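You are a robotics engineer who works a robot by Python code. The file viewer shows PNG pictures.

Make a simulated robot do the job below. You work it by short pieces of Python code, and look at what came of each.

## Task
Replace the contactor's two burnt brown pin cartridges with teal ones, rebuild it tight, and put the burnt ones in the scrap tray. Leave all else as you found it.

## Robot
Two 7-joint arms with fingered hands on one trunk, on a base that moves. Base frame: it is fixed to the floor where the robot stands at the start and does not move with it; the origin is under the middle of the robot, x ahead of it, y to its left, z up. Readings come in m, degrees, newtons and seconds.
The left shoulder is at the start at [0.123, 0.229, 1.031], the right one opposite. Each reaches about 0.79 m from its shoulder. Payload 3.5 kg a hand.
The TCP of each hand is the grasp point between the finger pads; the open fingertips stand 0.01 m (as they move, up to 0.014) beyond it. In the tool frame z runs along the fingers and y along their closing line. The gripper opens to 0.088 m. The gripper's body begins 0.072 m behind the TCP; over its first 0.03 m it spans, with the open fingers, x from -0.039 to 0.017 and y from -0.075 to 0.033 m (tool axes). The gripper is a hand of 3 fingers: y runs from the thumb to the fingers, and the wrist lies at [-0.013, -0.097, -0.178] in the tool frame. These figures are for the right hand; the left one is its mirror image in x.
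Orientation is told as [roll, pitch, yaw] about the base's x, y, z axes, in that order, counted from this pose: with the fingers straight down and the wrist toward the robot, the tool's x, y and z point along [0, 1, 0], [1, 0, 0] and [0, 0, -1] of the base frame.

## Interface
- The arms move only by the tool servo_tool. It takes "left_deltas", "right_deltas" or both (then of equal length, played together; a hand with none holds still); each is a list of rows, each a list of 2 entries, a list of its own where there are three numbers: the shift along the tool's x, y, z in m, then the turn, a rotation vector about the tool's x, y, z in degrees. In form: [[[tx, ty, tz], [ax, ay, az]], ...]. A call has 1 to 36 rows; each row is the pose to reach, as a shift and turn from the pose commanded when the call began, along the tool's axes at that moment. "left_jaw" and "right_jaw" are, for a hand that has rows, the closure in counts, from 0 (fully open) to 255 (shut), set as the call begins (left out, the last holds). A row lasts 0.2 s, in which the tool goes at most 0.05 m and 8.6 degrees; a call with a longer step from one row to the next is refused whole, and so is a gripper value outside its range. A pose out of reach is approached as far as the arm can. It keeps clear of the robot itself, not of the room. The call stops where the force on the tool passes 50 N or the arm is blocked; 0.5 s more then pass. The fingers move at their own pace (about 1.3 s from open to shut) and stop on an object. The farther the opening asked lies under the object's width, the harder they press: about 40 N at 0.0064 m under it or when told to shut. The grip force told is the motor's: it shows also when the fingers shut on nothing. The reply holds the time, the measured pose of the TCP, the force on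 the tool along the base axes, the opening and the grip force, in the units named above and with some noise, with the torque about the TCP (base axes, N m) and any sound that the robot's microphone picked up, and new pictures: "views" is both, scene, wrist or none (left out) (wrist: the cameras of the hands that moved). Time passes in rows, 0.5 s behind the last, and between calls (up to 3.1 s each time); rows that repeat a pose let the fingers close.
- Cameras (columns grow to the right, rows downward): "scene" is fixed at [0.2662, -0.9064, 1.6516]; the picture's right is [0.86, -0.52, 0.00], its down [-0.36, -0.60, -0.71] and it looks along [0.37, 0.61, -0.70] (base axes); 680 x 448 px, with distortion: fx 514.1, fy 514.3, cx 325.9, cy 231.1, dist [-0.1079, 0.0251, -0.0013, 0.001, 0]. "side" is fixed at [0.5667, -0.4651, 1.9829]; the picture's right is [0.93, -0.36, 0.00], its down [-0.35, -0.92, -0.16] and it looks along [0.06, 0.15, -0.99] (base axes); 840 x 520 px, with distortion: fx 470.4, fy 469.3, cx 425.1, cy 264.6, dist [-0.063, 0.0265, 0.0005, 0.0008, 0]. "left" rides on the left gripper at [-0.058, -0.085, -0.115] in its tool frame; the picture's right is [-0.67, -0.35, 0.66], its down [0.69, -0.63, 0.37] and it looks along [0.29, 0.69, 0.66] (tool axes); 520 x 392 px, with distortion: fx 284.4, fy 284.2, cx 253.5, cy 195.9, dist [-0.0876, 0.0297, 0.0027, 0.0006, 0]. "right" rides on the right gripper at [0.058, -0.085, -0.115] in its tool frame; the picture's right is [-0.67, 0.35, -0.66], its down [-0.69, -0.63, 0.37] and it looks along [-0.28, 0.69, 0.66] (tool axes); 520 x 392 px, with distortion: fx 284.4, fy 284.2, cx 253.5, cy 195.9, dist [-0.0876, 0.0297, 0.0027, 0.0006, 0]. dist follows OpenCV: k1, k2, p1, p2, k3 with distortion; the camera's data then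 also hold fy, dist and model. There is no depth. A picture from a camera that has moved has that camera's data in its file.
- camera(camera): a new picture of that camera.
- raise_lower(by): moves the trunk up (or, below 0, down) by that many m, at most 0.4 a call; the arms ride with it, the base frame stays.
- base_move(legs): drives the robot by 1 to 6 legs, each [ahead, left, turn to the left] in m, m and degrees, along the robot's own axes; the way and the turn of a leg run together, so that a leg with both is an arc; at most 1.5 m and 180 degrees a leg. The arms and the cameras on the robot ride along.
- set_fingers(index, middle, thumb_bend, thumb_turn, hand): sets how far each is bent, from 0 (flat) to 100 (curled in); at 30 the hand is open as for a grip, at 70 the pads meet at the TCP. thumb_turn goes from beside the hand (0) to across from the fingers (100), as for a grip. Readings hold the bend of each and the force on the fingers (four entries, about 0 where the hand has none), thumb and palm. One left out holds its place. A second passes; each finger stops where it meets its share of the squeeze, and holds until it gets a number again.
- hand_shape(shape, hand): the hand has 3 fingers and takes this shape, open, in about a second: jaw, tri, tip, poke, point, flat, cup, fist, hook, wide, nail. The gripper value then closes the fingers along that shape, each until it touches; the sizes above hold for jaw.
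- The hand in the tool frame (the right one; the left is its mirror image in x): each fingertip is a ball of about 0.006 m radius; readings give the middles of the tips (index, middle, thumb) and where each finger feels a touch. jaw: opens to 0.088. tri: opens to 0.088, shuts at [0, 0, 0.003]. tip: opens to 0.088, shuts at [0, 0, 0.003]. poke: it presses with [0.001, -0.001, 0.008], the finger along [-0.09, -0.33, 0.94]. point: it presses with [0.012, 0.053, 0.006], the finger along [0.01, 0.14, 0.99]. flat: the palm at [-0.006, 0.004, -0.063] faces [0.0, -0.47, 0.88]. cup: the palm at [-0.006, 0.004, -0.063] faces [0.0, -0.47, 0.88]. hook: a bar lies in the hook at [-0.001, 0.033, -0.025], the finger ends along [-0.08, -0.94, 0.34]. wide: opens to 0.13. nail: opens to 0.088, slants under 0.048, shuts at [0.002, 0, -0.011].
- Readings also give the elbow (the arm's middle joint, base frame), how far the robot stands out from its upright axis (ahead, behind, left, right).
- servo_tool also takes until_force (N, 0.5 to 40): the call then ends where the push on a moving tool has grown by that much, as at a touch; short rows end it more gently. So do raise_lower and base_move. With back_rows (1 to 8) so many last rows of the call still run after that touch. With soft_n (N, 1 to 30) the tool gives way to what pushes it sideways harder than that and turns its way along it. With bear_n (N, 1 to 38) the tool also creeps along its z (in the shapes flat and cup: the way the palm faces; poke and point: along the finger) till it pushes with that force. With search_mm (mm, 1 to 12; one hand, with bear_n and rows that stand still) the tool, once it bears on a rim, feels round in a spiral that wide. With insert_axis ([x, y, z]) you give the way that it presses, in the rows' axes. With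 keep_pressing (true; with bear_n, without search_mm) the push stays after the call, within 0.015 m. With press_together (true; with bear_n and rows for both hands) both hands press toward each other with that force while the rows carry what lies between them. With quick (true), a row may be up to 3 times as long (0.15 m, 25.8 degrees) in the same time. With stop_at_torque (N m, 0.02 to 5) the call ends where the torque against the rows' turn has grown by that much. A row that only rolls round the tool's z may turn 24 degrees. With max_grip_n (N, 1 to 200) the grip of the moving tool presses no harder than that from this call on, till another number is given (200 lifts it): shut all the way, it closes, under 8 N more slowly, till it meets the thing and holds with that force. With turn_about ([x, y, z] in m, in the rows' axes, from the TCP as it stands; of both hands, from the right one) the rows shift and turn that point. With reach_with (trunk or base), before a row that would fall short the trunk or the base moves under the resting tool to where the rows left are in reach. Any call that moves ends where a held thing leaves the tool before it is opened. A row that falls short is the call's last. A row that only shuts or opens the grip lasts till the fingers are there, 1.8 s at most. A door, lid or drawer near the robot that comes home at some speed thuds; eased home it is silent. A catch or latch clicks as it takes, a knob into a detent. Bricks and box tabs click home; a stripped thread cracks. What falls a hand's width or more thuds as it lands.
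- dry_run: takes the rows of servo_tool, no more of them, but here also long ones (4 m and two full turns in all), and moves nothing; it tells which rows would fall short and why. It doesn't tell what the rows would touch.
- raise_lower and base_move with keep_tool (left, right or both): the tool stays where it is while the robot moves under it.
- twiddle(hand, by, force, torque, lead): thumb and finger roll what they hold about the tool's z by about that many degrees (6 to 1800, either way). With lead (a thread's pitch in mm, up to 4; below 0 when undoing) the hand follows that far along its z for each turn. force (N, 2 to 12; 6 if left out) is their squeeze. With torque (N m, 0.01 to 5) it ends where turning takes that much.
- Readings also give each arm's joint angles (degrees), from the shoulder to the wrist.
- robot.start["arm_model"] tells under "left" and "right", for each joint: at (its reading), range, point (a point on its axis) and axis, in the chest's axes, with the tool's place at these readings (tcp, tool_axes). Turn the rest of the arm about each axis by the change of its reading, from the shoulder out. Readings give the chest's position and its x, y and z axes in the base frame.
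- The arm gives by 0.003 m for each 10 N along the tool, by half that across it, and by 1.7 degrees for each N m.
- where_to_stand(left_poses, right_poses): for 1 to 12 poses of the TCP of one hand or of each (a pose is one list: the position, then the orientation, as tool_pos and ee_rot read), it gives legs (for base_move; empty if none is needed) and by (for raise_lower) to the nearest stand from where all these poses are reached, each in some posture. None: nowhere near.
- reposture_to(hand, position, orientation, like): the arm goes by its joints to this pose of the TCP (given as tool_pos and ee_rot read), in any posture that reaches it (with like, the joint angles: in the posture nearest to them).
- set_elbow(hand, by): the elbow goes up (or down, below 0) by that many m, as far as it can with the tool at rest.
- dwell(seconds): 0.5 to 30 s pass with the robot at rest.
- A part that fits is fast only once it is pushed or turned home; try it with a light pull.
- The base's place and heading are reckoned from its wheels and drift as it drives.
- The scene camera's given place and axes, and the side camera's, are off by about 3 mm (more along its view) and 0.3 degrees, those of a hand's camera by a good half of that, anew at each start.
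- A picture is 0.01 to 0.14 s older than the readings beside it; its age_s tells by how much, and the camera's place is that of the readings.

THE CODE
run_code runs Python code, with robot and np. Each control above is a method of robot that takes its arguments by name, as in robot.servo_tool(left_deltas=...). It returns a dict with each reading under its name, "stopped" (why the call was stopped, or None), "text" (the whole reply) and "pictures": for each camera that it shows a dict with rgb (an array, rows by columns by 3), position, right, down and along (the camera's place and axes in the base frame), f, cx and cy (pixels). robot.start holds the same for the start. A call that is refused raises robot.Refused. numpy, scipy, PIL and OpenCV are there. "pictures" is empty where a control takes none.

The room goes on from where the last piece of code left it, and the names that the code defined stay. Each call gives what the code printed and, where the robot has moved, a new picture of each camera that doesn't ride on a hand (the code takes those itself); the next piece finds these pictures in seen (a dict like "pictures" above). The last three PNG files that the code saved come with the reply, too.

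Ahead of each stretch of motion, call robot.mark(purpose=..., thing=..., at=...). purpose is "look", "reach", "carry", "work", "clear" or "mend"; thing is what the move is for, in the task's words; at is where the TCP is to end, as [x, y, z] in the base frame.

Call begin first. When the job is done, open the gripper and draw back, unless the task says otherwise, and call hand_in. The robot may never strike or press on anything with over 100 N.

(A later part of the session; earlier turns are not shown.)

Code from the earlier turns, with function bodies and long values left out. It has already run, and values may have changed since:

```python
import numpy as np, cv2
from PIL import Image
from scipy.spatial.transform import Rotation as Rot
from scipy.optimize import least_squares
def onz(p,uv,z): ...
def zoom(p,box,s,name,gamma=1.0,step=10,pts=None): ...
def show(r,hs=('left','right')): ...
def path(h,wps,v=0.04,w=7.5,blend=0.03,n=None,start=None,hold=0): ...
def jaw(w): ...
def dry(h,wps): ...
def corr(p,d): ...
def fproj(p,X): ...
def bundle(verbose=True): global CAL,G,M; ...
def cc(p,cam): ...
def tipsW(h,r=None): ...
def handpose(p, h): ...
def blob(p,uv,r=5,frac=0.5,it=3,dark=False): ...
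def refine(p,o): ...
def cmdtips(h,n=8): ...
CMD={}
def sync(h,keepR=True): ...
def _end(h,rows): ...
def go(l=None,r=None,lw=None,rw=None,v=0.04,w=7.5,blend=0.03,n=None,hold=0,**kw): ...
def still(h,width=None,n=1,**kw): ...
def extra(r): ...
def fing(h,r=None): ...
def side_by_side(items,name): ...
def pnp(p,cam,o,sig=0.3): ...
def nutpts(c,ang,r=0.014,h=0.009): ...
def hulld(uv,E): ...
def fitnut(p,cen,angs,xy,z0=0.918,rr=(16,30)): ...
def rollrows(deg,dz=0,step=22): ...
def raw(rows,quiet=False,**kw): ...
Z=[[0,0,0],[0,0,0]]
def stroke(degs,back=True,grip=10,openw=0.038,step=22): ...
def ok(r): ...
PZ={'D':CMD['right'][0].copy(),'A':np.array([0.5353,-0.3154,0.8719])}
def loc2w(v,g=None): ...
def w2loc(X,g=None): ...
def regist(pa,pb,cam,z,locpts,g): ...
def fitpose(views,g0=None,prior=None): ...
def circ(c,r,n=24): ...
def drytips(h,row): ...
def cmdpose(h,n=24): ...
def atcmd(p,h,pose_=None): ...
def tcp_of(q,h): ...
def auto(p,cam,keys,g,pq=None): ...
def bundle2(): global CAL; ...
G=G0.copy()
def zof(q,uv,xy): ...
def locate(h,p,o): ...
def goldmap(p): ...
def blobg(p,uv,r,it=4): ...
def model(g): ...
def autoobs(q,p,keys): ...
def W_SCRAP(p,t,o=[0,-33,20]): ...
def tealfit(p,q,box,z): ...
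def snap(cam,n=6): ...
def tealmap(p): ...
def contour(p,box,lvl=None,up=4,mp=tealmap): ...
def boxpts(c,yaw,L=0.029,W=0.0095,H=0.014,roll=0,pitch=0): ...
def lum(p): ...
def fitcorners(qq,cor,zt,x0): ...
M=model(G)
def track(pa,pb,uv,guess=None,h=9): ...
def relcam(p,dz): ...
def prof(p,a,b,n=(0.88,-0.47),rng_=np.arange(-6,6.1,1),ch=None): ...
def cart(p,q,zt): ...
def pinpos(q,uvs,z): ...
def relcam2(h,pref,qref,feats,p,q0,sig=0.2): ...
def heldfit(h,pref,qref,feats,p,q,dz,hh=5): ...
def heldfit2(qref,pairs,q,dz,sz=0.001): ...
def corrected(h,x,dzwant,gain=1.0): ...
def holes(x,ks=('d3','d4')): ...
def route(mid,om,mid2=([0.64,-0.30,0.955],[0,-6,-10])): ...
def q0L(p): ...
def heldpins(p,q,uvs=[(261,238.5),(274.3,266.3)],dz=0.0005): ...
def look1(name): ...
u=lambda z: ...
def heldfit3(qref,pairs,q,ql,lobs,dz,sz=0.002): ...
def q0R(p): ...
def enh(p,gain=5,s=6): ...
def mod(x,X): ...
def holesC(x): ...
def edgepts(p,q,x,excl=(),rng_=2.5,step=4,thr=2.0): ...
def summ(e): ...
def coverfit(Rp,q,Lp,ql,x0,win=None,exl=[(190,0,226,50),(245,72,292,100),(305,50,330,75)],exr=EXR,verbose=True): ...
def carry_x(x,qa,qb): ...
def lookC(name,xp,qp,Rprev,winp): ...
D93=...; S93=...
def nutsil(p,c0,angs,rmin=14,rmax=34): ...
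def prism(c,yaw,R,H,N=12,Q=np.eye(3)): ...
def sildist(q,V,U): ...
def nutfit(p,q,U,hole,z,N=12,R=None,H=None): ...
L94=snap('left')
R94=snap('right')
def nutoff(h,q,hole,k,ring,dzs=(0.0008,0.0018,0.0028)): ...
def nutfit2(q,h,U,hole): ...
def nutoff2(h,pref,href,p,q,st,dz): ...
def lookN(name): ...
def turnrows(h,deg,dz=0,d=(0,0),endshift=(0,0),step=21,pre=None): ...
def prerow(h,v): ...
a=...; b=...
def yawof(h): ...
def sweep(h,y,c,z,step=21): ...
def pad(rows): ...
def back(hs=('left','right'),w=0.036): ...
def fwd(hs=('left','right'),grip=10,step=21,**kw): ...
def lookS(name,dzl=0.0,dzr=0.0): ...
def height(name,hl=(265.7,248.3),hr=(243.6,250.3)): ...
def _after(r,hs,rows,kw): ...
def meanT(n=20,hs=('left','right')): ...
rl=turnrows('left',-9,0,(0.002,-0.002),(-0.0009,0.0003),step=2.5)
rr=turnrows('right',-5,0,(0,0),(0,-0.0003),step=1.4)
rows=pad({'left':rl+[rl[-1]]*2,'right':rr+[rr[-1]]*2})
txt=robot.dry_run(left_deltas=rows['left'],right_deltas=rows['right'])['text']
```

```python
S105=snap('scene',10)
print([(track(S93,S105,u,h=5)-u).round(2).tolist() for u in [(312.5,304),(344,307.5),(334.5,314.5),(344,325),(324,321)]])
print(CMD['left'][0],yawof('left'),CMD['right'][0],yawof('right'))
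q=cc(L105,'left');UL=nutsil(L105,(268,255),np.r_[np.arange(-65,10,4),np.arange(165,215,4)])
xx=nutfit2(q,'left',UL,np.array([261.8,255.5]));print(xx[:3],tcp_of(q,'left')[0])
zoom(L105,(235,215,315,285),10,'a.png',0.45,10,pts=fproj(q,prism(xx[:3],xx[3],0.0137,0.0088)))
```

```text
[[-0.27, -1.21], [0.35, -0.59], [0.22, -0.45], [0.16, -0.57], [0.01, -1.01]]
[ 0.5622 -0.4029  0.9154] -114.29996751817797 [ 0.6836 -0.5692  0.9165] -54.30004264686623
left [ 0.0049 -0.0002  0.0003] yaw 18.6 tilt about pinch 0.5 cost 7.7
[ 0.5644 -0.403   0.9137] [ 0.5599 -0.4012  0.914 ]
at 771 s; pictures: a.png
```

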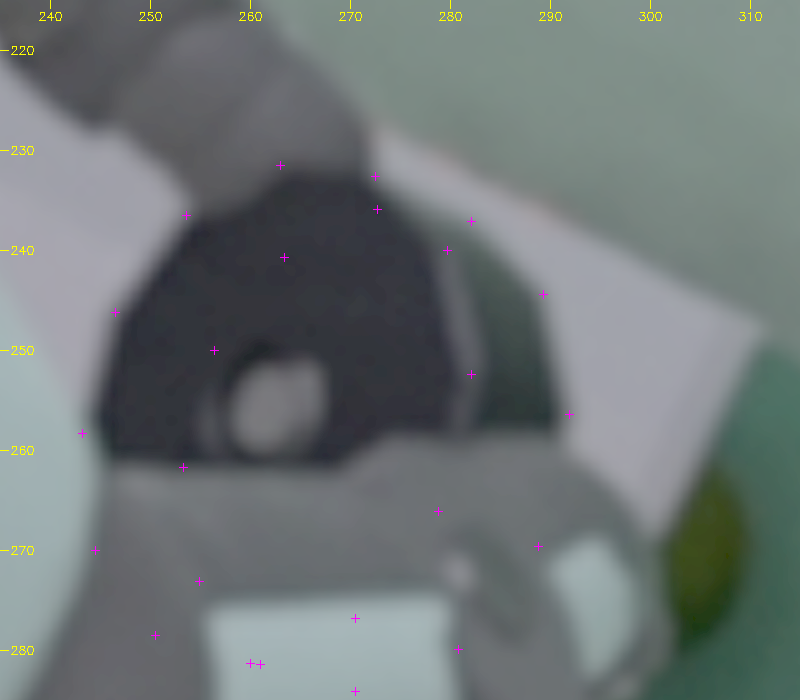

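```python
qs=cc(S93,'scene')
pts=[((312.5,304),0.8765),((344,307.5),0.889),((334.5,314.5),0.889),((344,325),0.889),((324,321),0.874)]
A0=np.array([onz(qs,u,z) for u,z in pts]);A1=np.array([onz(qs,track(S93,S105,u,h=5),z) for u,z in pts]);print((A1-A0)[:,:2].round(4))
s=least_squares(lambda x:np.r_[((M['C']+np.r_[x[:2],0]+Rot.from_euler('z',x[2]).apply(A0-M['C']))-A1)[:,:2].ravel()/0.0005,x[:2]/0.0007],np.zeros(3),x_scale=1e-3)
dA=(M['C']+np.r_[s.x[:2],0]+Rot.from_euler('z',s.x[2]).apply(M['A']-M['C']))-M['A'];print(s.x[:2],np.degrees(s.x[2]),dA)
cA_=np.array([0.5629,-0.4029])+dA[:2]
robot.mark(purpose='work',thing='thumb nuts',at=[*cA_,0.9155])
r=raw({'left':[Z]+sweep('left',-41.4,cA_,0.9157)},left_jaw=jaw(0.036));show(r,['right'])
L106=snap('left');q=cc(atcmd(L106,'left'),'left')
UL=nutsil(L106,(271,250),np.r_[np.arange(-70,50,4),np.arange(130,225,4)])
hole=track(L102,L106,(265.4,248.4),h=20);xx=nutfit2(q,'left',UL,hole);print(hole,xx[:3]-CMD['left'][0],onz(q,hole,0.9165)-CMD['left'][0])
zoom(L106,(235,210,325,300),8,'a.png',0.45,10,pts=fproj(q,prism(xx[:3],xx[3],0.0137,0.0088)))
```

```text
[[0.001  0.0027]
 [0.0013 0.0008]
 [0.0009 0.0007]
 [0.0009 0.0009]
 [0.0012 0.0019]]
[-0.0003  0.0002] -0.5684972596405693 [0.0014 0.0014 0.    ]
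t 774.4 stopped: None
  left [0.5647, -0.4002, 0.916] [-0.3, -0.2, -41.4] F [-0.4, 0.2, 0.6] T [-0.01, 0.01, -0.02] w 0.0364 g 0.1 q [115.3, 49.6, -106.5, 111.3, 75.8, -41.8, 73.8]
   >> right_touch: [[-0.0017, 0.0132, 0.0077], -, [0.0003, -0.0126, 0.0089]]
t 774.4 stopped: None
  right [0.6828, -0.5678, 0.9235] [0.6, -0.3, -55.0] F [0.1, -1.9, 13.6] T [-0.02, -0.02, -0.02] w 0.0168 g 13.8 q [104.2, 40.0, -92.2, 78.5, 104.4, -111.0, 152.5]
left [-0.0002  0.0005 -0.0005] yaw 19.3 tilt about pinch -1.2 cost 6.0
[265.9128 247.6568] [ 0.0003 -0.0005  0.0005] [ 0.0006 -0.0007  0.0008]
at 774 s; pictures: scene, side, a.png
```

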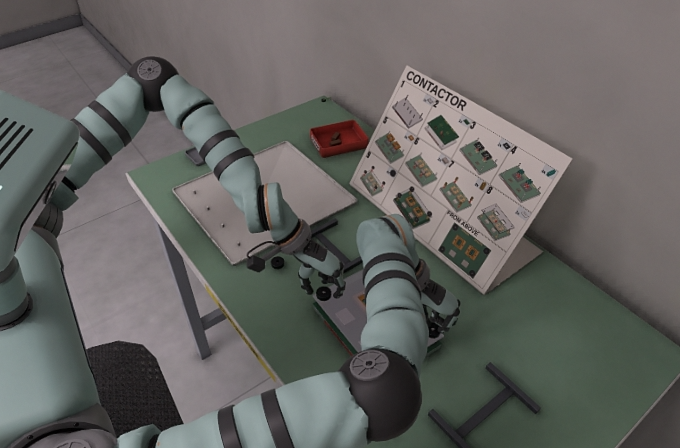

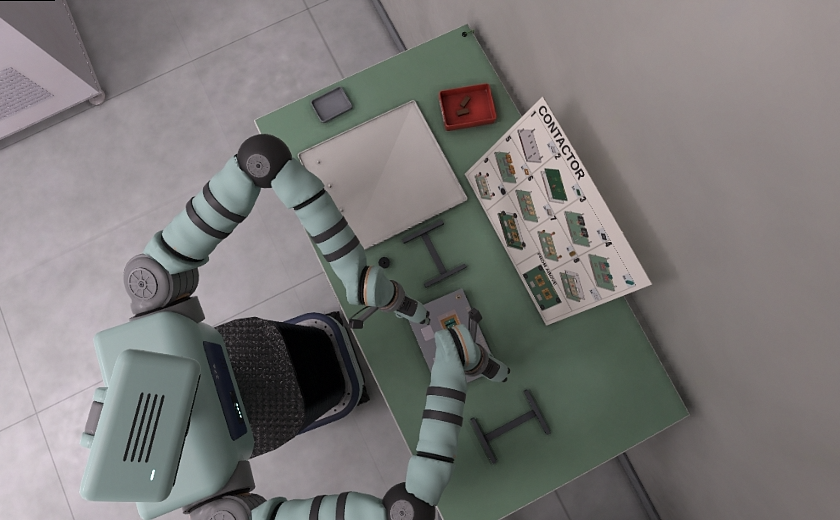

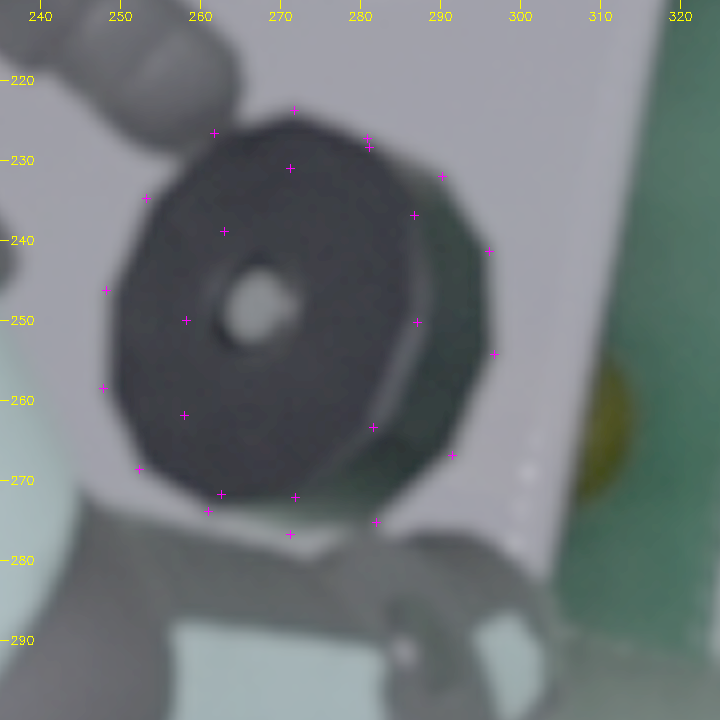

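```python
c=CMD['left'][0][:2]+[0.0003,-0.0004]
rows=[prerow('left',[0.0003,-0.0004,-0.0005])]*2+turnrows('left',-36,0,pre=[0.0003,-0.0004,-0.0005],step=4.5)
r=raw({'left':rows},left_jaw=255,max_grip_n=13,stop_at_torque=0.21);fing('left');show(r,['right'])
L107=snap('left');q=cc(atcmd(L107,'left'),'left')
UL=nutsil(L107,(270,251),np.r_[np.arange(-65,15,4),np.arange(155,215,4)])
hole=track(L106,L107,hole,h=8);xx=nutfit2(q,'left',UL,hole);print(hole,xx[:3]-CMD['left'][0],yawof('left'))
zoom(L107,(235,210,325,300),8,'a.png',0.45,10,pts=fproj(q,prism(xx[:3],xx[3],0.0137,0.0088)))
```

```text
t 777.5 stopped: stopped in row 7 (left hand): the torque grew by the amount asked; the commanded pose is now the measured one
  left [0.5673, -0.4017, 0.9151] [0.0, -0.2, -57.8] F [-1.0, 1.2, 0.5] T [0.03, 0.0, 0.17] w 0.0194 g 13.4 q [114.3, 51.0, -106.7, 106.9, 92.9, -31.4, 36.9]
   >> left_touch: [[-0.0012, 0.0139, 0.003], -, [-0.0035, -0.0139, 0.002]]
   >> right_touch: [[-0.0017, 0.0117, 0.0083], -, [0.0017, -0.0143, 0.0085]]
   >> stopped in row 7 (left hand): the torque grew by the amount asked; the commanded pose is now the measured one
   left tips [[-0.0006, 0.016, 0.0037], [0.007, -0.0013, -0.0489], [-0.0054, -0.0179, 0.0017]] ff [14.1, 0.0, 0.0, 0.0, 15.0, 0.0] bend [60.0, 100.0, 60.0, 98.0]
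t 777.5 stopped: stopped in row 7 (left hand): the torque grew by the amount asked; the commanded pose is now the measured one
  right [0.6832, -0.5683, 0.9238] [0.5, -0.4, -55.1] F [-2.6, -1.2, 1.1] T [0.03, -0.01, -0.02] w 0.0158 g 13.9 q [104.4, 40.3, -92.3, 78.9, 104.7, -111.2, 152.8]
left [-0.0021 -0.0007 -0.0001] yaw 18.9 tilt about pinch -1.0 cost 9.6
[270.0054 247.4258] [-0.0022 -0.0005  0.0001] -57.79999999999999
at 777 s; pictures: scene, side, a.png
```

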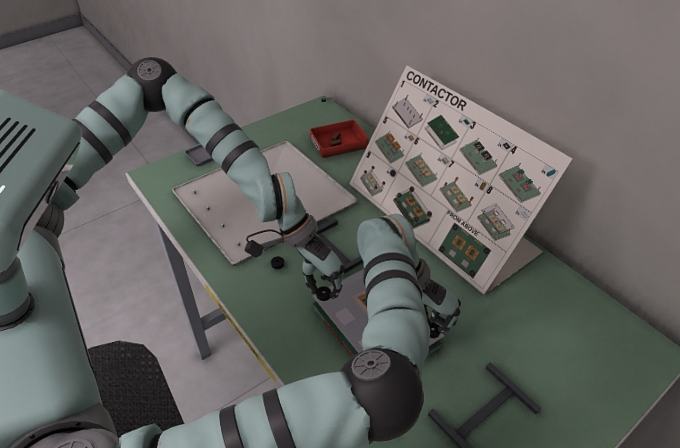

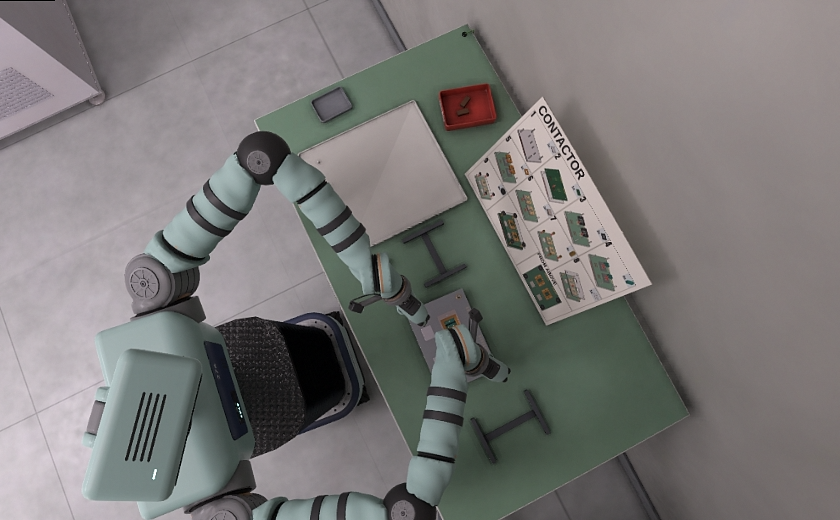

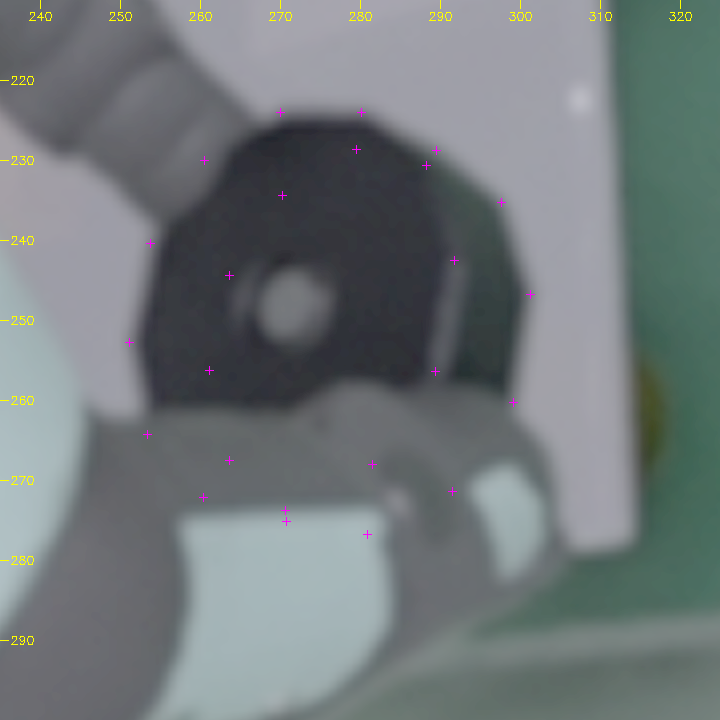

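```python
sync('right');print(CMD['right'][0])
pl=CMD['left'][0].copy();pr=CMD['right'][0].copy()
hB=np.array([PZ['B'][0]-0.001,PZ['B'][1],0.897]);hD=np.array([PZ['D'][0]-0.001,PZ['D'][1]-0.001,0.898])
wl=[(pl+[0,0,0.03],[0,0,-55]),(hB+[0.003,-0.02,0.04],[0,0,-10]),(hB,[0,0,0])]
wr=[(pr+[0,0,0.025],[0,0,-50]),([0.60,-0.63,0.95],[0,0,20]),(hD+[0.004,0.003,0.035],[0,0,70]),(hD,[0,0,75])]
n=max(len(path('left',wl,0.03,7.5,0.012,start=CMD['left'])),len(path('right',wr,0.03,7.5,0.012,start=CMD['right'])))
rl=[Z]+path('left',wl,0.03,7.5,0.012,n,start=CMD['left']);rr=[Z]+path('right',wr,0.03,7.5,0.012,n,start=CMD['right'])
txt=robot.dry_run(left_deltas=rl,right_deltas=rr)['text'];print(n,txt)
print([np.round(x[0],3).tolist()+[round(x[1][2])] for x in rl[:7]]);print([np.round(x[0],3).tolist()+[round(x[1][2])] for x in rr[:7]])
if 'every row is in reach' in txt:
    robot.mark(purpose='clear',thing='thumb nuts',at=(pl+[0,0,0.03]).tolist())
    robot.mark(purpose='reach',thing='thumb nuts',at=hB.tolist())
    r=raw({'left':rl,'right':rr},left_jaw=jaw(0.04),right_jaw=jaw(0.04))
    L108=snap('left');R108=snap('right');S108=snap('scene',10);D108=snap('side',10)
    side_by_side([(L108,(260,220,340,300),7,0.5,10),(R108,(170,220,250,300),7,0.5,10)],'a.png')
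    side_by_side([(S108,(305,265,450,390),5,0.8,10),(D108,(400,280,505,400),5,0.8,10)],'b.png')
```

```text
[ 0.6849 -0.5687  0.923 ]
20 every row is in reach
left fingertips at the last pose, as now bent (base frame): [[0.56, -0.256, 0.893], [0.542, -0.249, 0.946], [0.526, -0.261, 0.895]]
right fingertips at the last pose, as now bent (base frame): [[0.537, -0.644, 0.895], [0.54, -0.66, 0.947], [0.528, -0.668, 0.896]]
[[0, 0, 0, 0], [0.0, 0.0, -0.006, -1], [0.0, 0.0, -0.019, -2], [0.001, -0.002, -0.029, -4], [0.005, -0.01, -0.029, -7], [0.008, -0.019, -0.029, -10], [0.012, -0.028, -0.028, -14]]
[[0, 0, 0, 0], [0.0, 0.0, -0.013, -3], [-0.005, 0.0, -0.025, -9], [-0.016, 0.0, -0.025, -16], [-0.027, 0.001, -0.026, -23], [-0.038, 0.001, -0.026, -31], [-0.049, 0.001, -0.026, -38]]
t 783.7 stopped: None
  left [0.5447, -0.2556, 0.897] [0.0, 0.2, -0.2] F [-0.4, 0.8, 0.5] T [-0.04, -0.01, 0.0] w 0.0386 g 0.0 q [115.9, 64.7, -115.9, 128.2, 67.0, -67.7, 124.1]
  right [0.5342, -0.657, 0.8993] [0.2, 0.0, 75.1] F [0.4, 0.4, -0.8] T [0.01, 0.02, 0.0] w 0.0404 g 0.0 q [68.6, 83.0, -63.7, 108.5, 131.6, -59.5, -29.1]
at 784 s; pictures: scene, side, a.png, b.png
```

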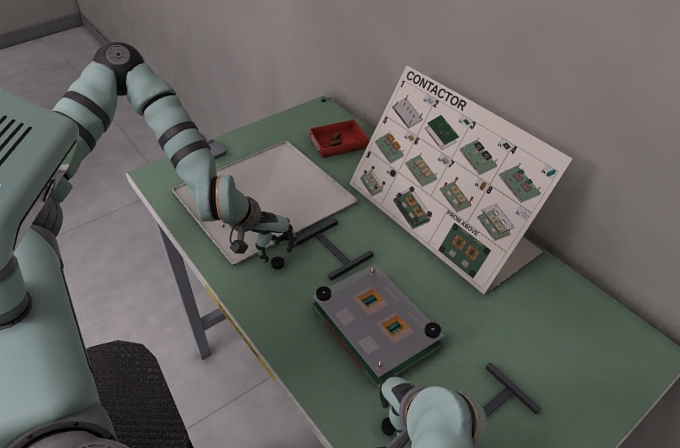

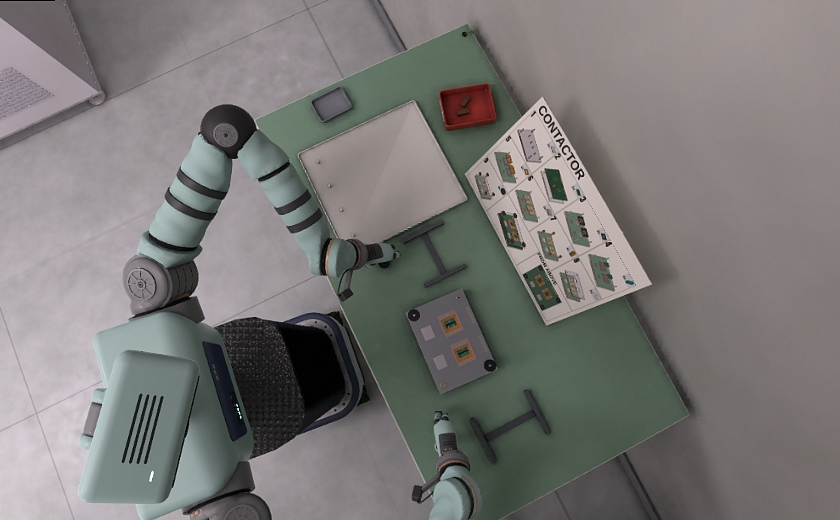

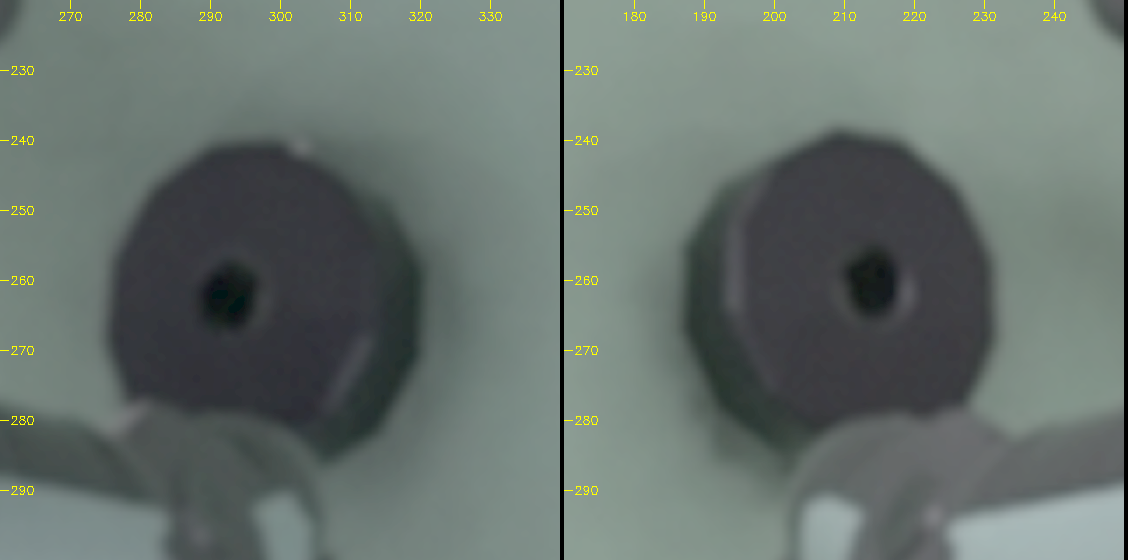

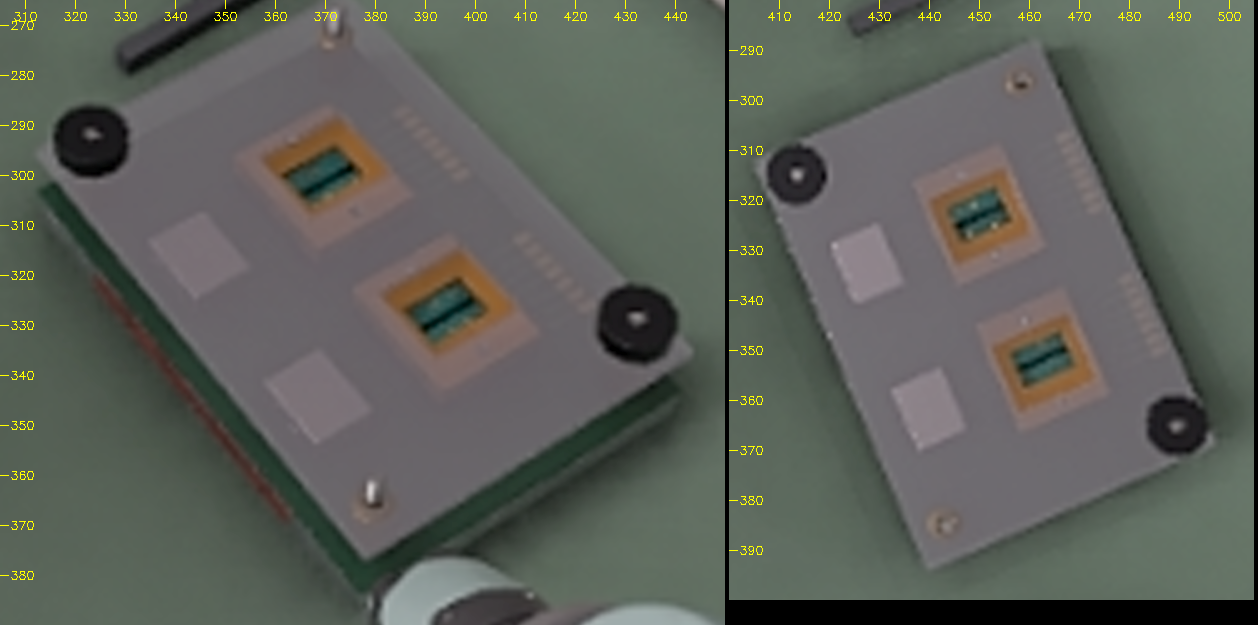

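```python
gx,gy=np.meshgrid(np.arange(-0.078,0.0781,0.002),np.arange(-0.106,0.1061,0.002));LP2=np.c_[gx.ravel(),gy.ravel(),np.full(gx.size,0.897)]
keep=(np.hypot(LP2[:,0]+0.0563,LP2[:,1]-0.0854)>0.026)&(np.hypot(LP2[:,0]-0.0563,LP2[:,1]+0.0854)>0.026)
Gold=np.array(G[:3]).copy()
g1_=regist(D93,D108,'side',0.9,LP2[keep],Gold);g2_=regist(S93,S108,'scene',0.9,LP2[keep&(LP2[:,1]>-0.08)],Gold)
print((g1_-Gold)[:2],np.degrees(g1_[2]-Gold[2]),(g2_-Gold)[:2],np.degrees(g2_[2]-Gold[2]))
Gnew=(g1_+g2_)/2
M0={k:v.copy() for k,v in M.items()}
for k in M: M[k]=loc2w(w2loc(M0[k],Gold),Gnew)
G=np.array(G,float);G[:3]=Gnew;Rc=Rot.from_euler('z',Gnew[2]).as_matrix();TH=np.degrees(Gnew[2])
print({k:M[k].round(4) for k in 'ABCD'})
qL=cc(atcmd(L108,'left'),'left');qR=cc(atcmd(R108,'right'),'right')
UL=nutsil(L108,(297,263),np.r_[np.arange(-215,-85,4),np.arange(-65,50,4)]);UR=nutsil(R108,(209,262),np.r_[np.arange(125,205,4),np.arange(250,400,4)])
xb=nutfit(L108,qL,UL,np.array([292.7,262.3]),0.873,12,0.0137,0.0088);xd=nutfit(R108,qR,UR,np.array([214.2,260.5]),0.873,12,0.0137,0.0088)
```

```text
[0.0005 0.0001] -0.8021835713090174 [0.0005 0.0001] -0.7866814266108529
{'A': array([ 0.5647, -0.4013,  0.9154]), 'B': array([ 0.6772, -0.3969,  0.9154]), 'C': array([ 0.6839, -0.5675,  0.9154]), 'D': array([ 0.5715, -0.5719,  0.9154])}
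12 [ 0.5421 -0.2548 24.0647  0.014   0.011 ] flat normal 24.1 cost 11.7 hole-only [ 0.5422 -0.2546  0.873 ]
12 [ 0.5336 -0.6565 17.1731  0.014   0.011 ] flat normal 17.2 cost 33.9 hole-only [ 0.5338 -0.6563  0.873 ]
at 784 s; pictures: none, as the robot has not moved
```

```python
tB=np.array([0.5423,-0.2546,0.8722]);tD=np.array([0.5338,-0.6564,0.8724])
wl=[(tB+[0,0,0.012],[0,0,24.1]),(tB,None)];wr=[(tD+[0,0,0.012],[0,0,77.2]),(tD,None)]
n=7;rl=path('left',wl,0.006,7.5,0.004,n,start=CMD['left']);rr=path('right',wr,0.006,7.5,0.004,n,start=CMD['right'])
txt=robot.dry_run(left_deltas=rl,right_deltas=rr)['text'];print(txt)
if 'every row is in reach' in txt:
    robot.mark(purpose='reach',thing='thumb nuts',at=tB.tolist())
    r=raw({'left':rl,'right':rr},left_jaw=jaw(0.037),right_jaw=jaw(0.037))
    L109=snap('left');R109=snap('right')
    side_by_side([(L109,(225,200,325,300),6,0.5,10),(R109,(190,200,290,300),6,0.5,10)],'a.png')
    for h,p,pr_,u0 in(('left',L109,L94,(265.8,249.6)),('right',R109,R94,(242,249.3))):
        q=cc(atcmd(p,h),h);u=track(pr_,p,u0,h=8);X=onz(q,u,CMD[h][0][2]+0.0008);print(h,u,((X-CMD[h][0])@CMD[h][1]).round(4),(X-CMD[h][0]).round(4))
```

```text
every row is in reach
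left fingertips at the last pose, as now bent (base frame): [[0.566, -0.244, 0.868], [0.537, -0.25, 0.912], [0.518, -0.266, 0.869]]
right fingertips at the last pose, as now bent (base frame): [[0.539, -0.631, 0.869], [0.54, -0.661, 0.913], [0.528, -0.683, 0.87]]
t 785.9 stopped: None
  left [0.5412, -0.2561, 0.8716] [-0.2, -0.1, 23.9] F [0.6, 0.0, 0.0] T [-0.04, 0.03, 0.0] w 0.0353 g 0.1 q [117.1, 53.7, -118.9, 125.0, 79.1, -83.3, 154.8]
  right [0.5351, -0.656, 0.874] [0.1, 0.0, 77.5] F [-0.2, -0.6, 0.2] T [-0.02, 0.01, -0.02] w 0.0373 g 0.0 q [67.2, 81.1, -65.6, 106.5, 131.4, -58.1, -34.2]
left [266.3328 248.3284] [-0.0002  0.0003 -0.0008] [ 0.0004 -0.      0.0008]
right [241.8887 246.5866] [ 0.0005  0.0017 -0.0008] [-0.0001  0.0017  0.0008]
at 786 s; pictures: scene, side, a.png
```

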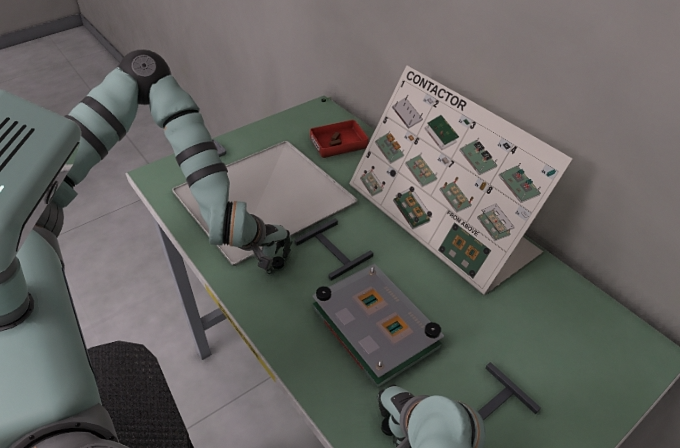

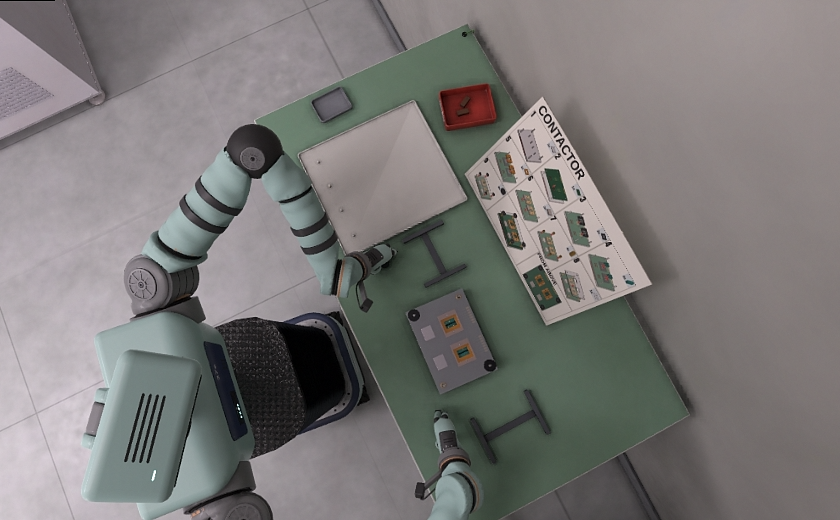

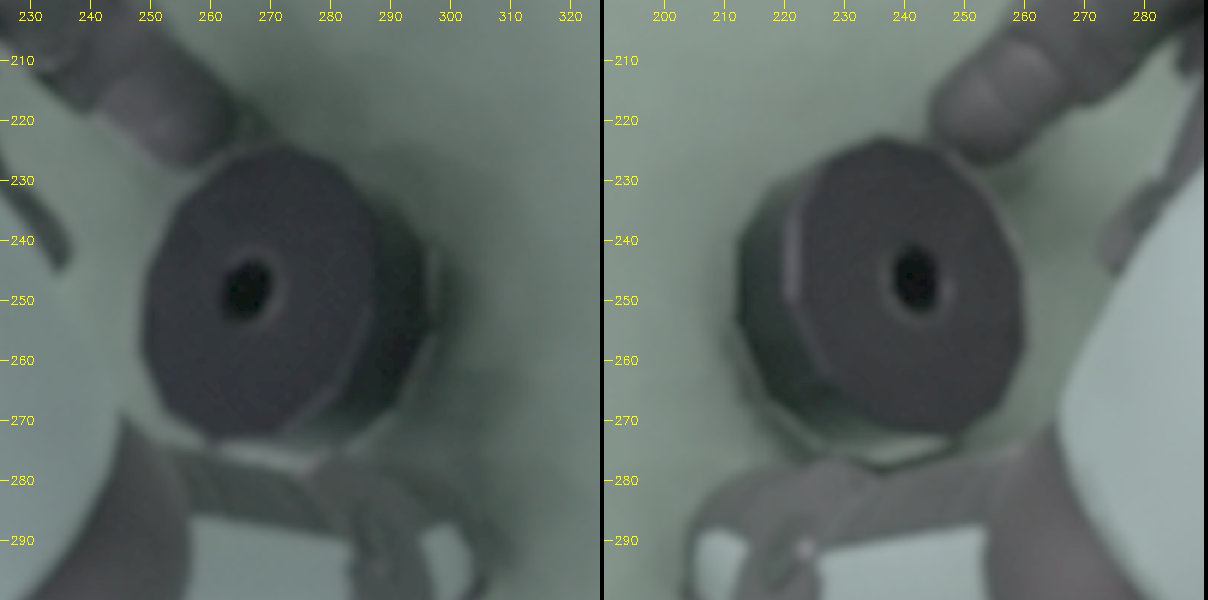

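```python
import inspect
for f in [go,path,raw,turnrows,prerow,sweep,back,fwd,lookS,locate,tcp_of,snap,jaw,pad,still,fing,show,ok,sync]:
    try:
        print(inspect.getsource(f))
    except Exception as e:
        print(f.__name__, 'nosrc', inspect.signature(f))
print(CMD)
print({k:np.round(v,4) for k,v in M.items()})
```

```text
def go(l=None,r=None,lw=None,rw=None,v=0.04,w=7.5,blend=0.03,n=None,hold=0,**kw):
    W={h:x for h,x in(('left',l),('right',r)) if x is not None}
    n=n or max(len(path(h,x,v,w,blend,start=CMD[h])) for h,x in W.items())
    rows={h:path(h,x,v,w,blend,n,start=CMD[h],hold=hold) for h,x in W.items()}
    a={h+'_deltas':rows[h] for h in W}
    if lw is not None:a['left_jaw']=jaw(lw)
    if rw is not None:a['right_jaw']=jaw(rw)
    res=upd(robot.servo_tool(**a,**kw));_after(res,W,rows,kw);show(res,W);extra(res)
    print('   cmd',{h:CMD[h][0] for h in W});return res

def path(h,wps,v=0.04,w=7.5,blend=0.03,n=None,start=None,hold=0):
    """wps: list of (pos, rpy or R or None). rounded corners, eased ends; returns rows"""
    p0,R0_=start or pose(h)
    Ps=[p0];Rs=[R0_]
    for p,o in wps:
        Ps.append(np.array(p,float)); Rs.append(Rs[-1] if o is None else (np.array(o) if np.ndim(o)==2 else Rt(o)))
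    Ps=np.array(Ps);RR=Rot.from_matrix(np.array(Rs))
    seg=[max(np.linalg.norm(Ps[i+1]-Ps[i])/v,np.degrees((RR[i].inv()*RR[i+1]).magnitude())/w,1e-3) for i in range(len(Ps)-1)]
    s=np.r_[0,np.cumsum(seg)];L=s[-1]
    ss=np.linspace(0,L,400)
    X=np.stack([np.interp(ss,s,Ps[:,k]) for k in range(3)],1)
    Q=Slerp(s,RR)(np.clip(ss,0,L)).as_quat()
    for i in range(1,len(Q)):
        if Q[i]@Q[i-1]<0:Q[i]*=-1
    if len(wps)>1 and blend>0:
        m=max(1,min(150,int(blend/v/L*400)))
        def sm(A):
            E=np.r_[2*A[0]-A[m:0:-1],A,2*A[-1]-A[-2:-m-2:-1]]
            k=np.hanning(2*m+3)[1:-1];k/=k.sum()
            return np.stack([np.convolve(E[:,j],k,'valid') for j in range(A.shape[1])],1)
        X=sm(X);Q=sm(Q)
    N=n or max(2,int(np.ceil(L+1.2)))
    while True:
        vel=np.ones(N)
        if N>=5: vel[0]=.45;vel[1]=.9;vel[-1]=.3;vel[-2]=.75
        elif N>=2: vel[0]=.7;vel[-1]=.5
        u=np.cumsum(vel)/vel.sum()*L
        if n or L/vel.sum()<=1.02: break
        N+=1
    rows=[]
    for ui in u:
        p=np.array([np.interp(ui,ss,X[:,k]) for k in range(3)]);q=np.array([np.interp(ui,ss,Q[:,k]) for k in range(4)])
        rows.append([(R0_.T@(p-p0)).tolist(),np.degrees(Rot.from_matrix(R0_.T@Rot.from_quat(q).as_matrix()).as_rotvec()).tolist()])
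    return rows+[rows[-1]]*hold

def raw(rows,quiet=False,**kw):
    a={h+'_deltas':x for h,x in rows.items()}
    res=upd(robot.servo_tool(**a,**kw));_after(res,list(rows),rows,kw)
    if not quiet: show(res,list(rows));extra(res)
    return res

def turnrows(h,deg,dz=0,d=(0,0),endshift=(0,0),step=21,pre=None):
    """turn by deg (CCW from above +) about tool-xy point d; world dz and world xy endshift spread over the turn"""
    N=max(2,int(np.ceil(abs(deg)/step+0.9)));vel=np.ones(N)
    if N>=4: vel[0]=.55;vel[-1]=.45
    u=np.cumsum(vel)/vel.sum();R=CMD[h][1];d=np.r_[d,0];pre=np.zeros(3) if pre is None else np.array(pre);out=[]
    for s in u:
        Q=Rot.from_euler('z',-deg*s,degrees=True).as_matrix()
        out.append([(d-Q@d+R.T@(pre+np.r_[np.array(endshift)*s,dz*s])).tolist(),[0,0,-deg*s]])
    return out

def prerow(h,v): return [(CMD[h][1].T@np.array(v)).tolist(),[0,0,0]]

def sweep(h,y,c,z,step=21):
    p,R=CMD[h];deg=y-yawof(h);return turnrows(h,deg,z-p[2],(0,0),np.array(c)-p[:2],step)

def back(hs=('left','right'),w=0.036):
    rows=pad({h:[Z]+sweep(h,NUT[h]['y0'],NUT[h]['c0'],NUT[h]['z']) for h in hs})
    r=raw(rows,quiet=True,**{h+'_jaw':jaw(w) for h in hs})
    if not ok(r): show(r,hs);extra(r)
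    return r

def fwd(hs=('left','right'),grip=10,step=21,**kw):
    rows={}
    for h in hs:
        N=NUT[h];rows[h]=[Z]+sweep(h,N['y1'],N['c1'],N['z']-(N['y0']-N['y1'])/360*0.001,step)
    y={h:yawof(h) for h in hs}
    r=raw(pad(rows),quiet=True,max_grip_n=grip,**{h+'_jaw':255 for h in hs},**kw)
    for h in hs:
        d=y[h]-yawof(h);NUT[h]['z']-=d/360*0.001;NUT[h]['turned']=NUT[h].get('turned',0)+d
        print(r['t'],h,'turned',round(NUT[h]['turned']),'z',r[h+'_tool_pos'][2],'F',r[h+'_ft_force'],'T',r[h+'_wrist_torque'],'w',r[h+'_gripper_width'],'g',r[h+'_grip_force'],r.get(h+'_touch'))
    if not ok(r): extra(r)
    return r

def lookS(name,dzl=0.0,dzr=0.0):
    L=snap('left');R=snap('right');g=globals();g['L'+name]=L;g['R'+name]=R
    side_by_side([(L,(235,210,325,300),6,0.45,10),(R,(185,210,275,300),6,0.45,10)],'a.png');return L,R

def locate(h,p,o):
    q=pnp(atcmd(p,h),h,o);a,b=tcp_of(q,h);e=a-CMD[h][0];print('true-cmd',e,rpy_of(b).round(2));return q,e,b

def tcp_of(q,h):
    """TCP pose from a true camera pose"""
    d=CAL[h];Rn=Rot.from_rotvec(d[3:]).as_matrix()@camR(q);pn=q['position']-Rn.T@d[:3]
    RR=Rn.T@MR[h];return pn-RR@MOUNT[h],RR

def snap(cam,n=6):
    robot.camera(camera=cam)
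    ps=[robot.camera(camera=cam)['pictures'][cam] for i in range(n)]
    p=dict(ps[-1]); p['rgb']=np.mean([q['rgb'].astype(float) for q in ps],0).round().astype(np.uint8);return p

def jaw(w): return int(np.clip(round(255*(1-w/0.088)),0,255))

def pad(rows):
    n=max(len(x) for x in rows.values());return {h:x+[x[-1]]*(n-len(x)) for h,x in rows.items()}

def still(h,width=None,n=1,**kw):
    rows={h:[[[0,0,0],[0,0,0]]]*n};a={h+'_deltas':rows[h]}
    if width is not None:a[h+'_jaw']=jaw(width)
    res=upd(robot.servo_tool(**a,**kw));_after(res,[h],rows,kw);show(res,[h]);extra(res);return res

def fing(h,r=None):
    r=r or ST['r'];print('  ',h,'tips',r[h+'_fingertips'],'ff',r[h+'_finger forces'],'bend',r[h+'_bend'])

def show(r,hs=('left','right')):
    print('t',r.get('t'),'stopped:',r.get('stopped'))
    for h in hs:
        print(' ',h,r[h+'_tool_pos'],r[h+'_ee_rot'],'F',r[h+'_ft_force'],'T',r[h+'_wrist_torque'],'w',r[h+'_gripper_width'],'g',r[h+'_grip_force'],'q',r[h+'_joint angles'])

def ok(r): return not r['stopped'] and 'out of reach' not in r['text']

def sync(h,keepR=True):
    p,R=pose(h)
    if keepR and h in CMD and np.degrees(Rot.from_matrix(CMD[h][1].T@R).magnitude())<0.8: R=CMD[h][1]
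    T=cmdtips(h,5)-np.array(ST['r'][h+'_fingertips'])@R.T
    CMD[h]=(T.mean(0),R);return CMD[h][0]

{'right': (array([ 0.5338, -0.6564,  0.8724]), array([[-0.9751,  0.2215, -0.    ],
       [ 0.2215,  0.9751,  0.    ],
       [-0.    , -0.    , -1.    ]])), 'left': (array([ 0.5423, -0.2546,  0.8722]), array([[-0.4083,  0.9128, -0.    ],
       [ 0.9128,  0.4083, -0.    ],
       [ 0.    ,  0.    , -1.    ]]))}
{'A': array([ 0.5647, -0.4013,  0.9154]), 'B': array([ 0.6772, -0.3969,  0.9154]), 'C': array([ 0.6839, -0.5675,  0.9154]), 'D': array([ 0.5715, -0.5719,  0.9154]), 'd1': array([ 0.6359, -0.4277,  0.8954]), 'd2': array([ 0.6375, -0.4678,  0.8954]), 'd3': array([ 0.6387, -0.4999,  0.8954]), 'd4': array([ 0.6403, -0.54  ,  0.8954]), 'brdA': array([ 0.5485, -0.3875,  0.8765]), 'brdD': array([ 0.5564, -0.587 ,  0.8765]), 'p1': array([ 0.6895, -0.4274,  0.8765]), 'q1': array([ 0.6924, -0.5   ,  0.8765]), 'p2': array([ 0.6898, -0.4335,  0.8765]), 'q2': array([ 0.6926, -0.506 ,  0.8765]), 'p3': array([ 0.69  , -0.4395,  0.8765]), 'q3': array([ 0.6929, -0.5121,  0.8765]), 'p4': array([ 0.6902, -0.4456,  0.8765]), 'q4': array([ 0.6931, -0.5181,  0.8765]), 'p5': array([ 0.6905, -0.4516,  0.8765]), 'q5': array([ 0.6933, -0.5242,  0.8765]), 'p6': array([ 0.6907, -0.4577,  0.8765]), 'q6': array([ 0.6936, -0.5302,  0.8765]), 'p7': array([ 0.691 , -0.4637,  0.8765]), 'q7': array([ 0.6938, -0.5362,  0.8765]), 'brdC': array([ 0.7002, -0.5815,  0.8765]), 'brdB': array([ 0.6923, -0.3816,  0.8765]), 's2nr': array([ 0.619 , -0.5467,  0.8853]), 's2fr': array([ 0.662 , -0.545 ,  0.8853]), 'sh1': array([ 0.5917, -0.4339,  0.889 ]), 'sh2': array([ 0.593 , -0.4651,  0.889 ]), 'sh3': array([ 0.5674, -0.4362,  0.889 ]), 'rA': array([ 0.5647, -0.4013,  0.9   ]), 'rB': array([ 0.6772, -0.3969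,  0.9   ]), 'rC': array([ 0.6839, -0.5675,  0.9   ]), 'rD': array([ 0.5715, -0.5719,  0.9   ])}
at 786 s; pictures: none, as the robot has not moved
```

```python
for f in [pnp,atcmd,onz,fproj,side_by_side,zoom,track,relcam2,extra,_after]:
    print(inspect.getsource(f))
L=snap('left');R=snap('right')
side_by_side([(L,(0,0,520,392),1.5,0.6,50),(R,(0,0,520,392),1.5,0.6,50)],'a.png')
S=snap('side');from PIL import Image
Image.fromarray(S['rgb']).save('s.png')
wl=[((0.5423,-0.2546,0.945),None),((0.6772,-0.3969,0.945),(0,0,54)),((0.6772,-0.3969,0.934),None)]
wr=[((0.5338,-0.6564,0.945),None),((0.5715,-0.5719,0.945),(0,0,112)),((0.5715,-0.5719,0.934),None)]
a=path('left',wl,start=CMD['left']);b=path('right',wr,start=CMD['right'],n=len(a))
print(len(a));print(robot.dry_run(left_deltas=a,right_deltas=b)['text'])
```

```text
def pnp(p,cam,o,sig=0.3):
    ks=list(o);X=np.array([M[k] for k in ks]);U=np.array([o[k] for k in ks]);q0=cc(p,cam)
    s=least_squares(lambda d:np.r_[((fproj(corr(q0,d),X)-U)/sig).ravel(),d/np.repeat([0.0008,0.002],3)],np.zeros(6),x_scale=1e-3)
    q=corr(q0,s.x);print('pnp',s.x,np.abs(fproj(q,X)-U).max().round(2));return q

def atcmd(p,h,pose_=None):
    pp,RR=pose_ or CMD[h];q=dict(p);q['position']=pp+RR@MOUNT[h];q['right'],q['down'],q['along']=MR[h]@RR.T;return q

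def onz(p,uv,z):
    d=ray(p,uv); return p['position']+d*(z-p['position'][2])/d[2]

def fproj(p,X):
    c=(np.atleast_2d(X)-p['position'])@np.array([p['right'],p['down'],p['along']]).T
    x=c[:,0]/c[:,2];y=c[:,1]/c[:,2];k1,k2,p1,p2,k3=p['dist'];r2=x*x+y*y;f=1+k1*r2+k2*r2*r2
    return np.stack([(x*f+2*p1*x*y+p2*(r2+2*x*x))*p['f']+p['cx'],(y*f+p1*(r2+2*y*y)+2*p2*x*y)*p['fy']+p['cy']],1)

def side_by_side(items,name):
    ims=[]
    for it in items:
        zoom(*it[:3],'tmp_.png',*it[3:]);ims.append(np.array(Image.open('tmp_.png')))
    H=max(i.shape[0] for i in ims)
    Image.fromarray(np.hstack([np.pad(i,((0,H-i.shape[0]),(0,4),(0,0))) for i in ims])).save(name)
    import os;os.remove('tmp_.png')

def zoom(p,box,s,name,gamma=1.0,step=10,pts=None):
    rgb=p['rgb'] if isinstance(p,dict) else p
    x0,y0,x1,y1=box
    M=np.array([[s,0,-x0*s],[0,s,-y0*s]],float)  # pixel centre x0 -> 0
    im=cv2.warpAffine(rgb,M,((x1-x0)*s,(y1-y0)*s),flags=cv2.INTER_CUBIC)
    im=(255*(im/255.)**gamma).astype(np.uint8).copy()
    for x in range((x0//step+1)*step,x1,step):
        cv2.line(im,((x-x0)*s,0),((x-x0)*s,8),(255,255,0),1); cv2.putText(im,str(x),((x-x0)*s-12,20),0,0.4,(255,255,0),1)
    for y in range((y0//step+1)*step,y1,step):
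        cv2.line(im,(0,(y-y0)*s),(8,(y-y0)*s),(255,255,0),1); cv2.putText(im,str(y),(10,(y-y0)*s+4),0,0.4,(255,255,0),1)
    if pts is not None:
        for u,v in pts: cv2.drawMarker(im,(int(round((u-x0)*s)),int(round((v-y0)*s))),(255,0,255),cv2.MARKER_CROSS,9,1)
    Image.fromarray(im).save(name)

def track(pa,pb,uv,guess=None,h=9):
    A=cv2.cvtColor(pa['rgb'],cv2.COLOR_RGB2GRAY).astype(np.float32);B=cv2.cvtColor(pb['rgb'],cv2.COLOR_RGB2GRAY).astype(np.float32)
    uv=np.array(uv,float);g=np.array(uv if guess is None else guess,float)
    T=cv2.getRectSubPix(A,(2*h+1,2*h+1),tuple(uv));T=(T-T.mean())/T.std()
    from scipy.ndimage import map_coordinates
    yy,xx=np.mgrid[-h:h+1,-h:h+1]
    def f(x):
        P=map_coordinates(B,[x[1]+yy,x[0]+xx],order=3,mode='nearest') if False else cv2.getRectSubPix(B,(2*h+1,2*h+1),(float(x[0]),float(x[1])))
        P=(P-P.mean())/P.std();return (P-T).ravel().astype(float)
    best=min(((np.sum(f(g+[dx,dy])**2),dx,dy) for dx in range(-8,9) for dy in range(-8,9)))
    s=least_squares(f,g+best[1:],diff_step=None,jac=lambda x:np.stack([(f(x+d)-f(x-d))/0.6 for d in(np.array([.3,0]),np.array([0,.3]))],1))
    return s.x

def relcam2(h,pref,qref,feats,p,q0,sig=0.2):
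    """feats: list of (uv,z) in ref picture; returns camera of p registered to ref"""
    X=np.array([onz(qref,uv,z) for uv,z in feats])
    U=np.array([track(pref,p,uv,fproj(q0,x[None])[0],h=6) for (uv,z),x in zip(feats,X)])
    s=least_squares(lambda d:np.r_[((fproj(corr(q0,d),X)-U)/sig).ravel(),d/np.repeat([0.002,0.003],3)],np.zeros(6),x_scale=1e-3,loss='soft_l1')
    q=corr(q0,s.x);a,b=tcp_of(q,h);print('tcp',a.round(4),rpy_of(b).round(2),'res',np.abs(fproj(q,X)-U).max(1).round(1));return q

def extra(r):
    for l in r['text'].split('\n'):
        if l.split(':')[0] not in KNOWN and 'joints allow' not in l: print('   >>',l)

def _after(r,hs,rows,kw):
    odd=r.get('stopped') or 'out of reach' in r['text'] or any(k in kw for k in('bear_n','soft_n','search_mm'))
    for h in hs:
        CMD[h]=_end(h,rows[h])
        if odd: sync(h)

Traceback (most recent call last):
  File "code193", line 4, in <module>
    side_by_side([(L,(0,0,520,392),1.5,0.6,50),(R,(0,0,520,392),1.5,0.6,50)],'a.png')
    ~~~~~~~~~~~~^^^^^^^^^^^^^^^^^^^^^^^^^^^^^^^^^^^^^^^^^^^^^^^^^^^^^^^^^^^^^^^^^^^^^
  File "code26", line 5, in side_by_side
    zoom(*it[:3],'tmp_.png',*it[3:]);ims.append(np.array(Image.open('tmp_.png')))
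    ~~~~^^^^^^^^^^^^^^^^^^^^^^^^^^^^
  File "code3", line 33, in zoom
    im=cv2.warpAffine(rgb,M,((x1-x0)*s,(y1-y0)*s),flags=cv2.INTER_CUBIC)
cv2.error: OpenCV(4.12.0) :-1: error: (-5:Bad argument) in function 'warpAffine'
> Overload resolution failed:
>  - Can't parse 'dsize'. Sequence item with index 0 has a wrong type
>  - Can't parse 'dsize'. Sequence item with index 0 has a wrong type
at 786 s; pictures: none, as the robot has not moved
```

```python
side_by_side([(L,(100,120,420,360),2,0.6,50),(R,(100,120,420,360),2,0.6,50)],'a.png')
S=snap('side')
Image.fromarray(S['rgb']).save('s.png')
wl=[((0.5423,-0.2546,0.945),None),((0.6772,-0.3969,0.945),(0,0,54)),((0.6772,-0.3969,0.934),None)]
wr=[((0.5338,-0.6564,0.945),None),((0.5715,-0.5719,0.945),(0,0,112)),((0.5715,-0.5719,0.934),None)]
a=path('left',wl,start=CMD['left']);b=path('right',wr,start=CMD['right'],n=len(a))
print(len(a));print(robot.dry_run(left_deltas=a,right_deltas=b)['text'])
```

```text
9
every row is in reach
left fingertips at the last pose, as now bent (base frame): [[0.692, -0.377, 0.93], [0.67, -0.396, 0.974], [0.662, -0.418, 0.931]]
right fingertips at the last pose, as now bent (base frame): [[0.562, -0.549, 0.93], [0.579, -0.572, 0.974], [0.581, -0.595, 0.931]]
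at 786 s; pictures: scene, side, a.png, s.png
```

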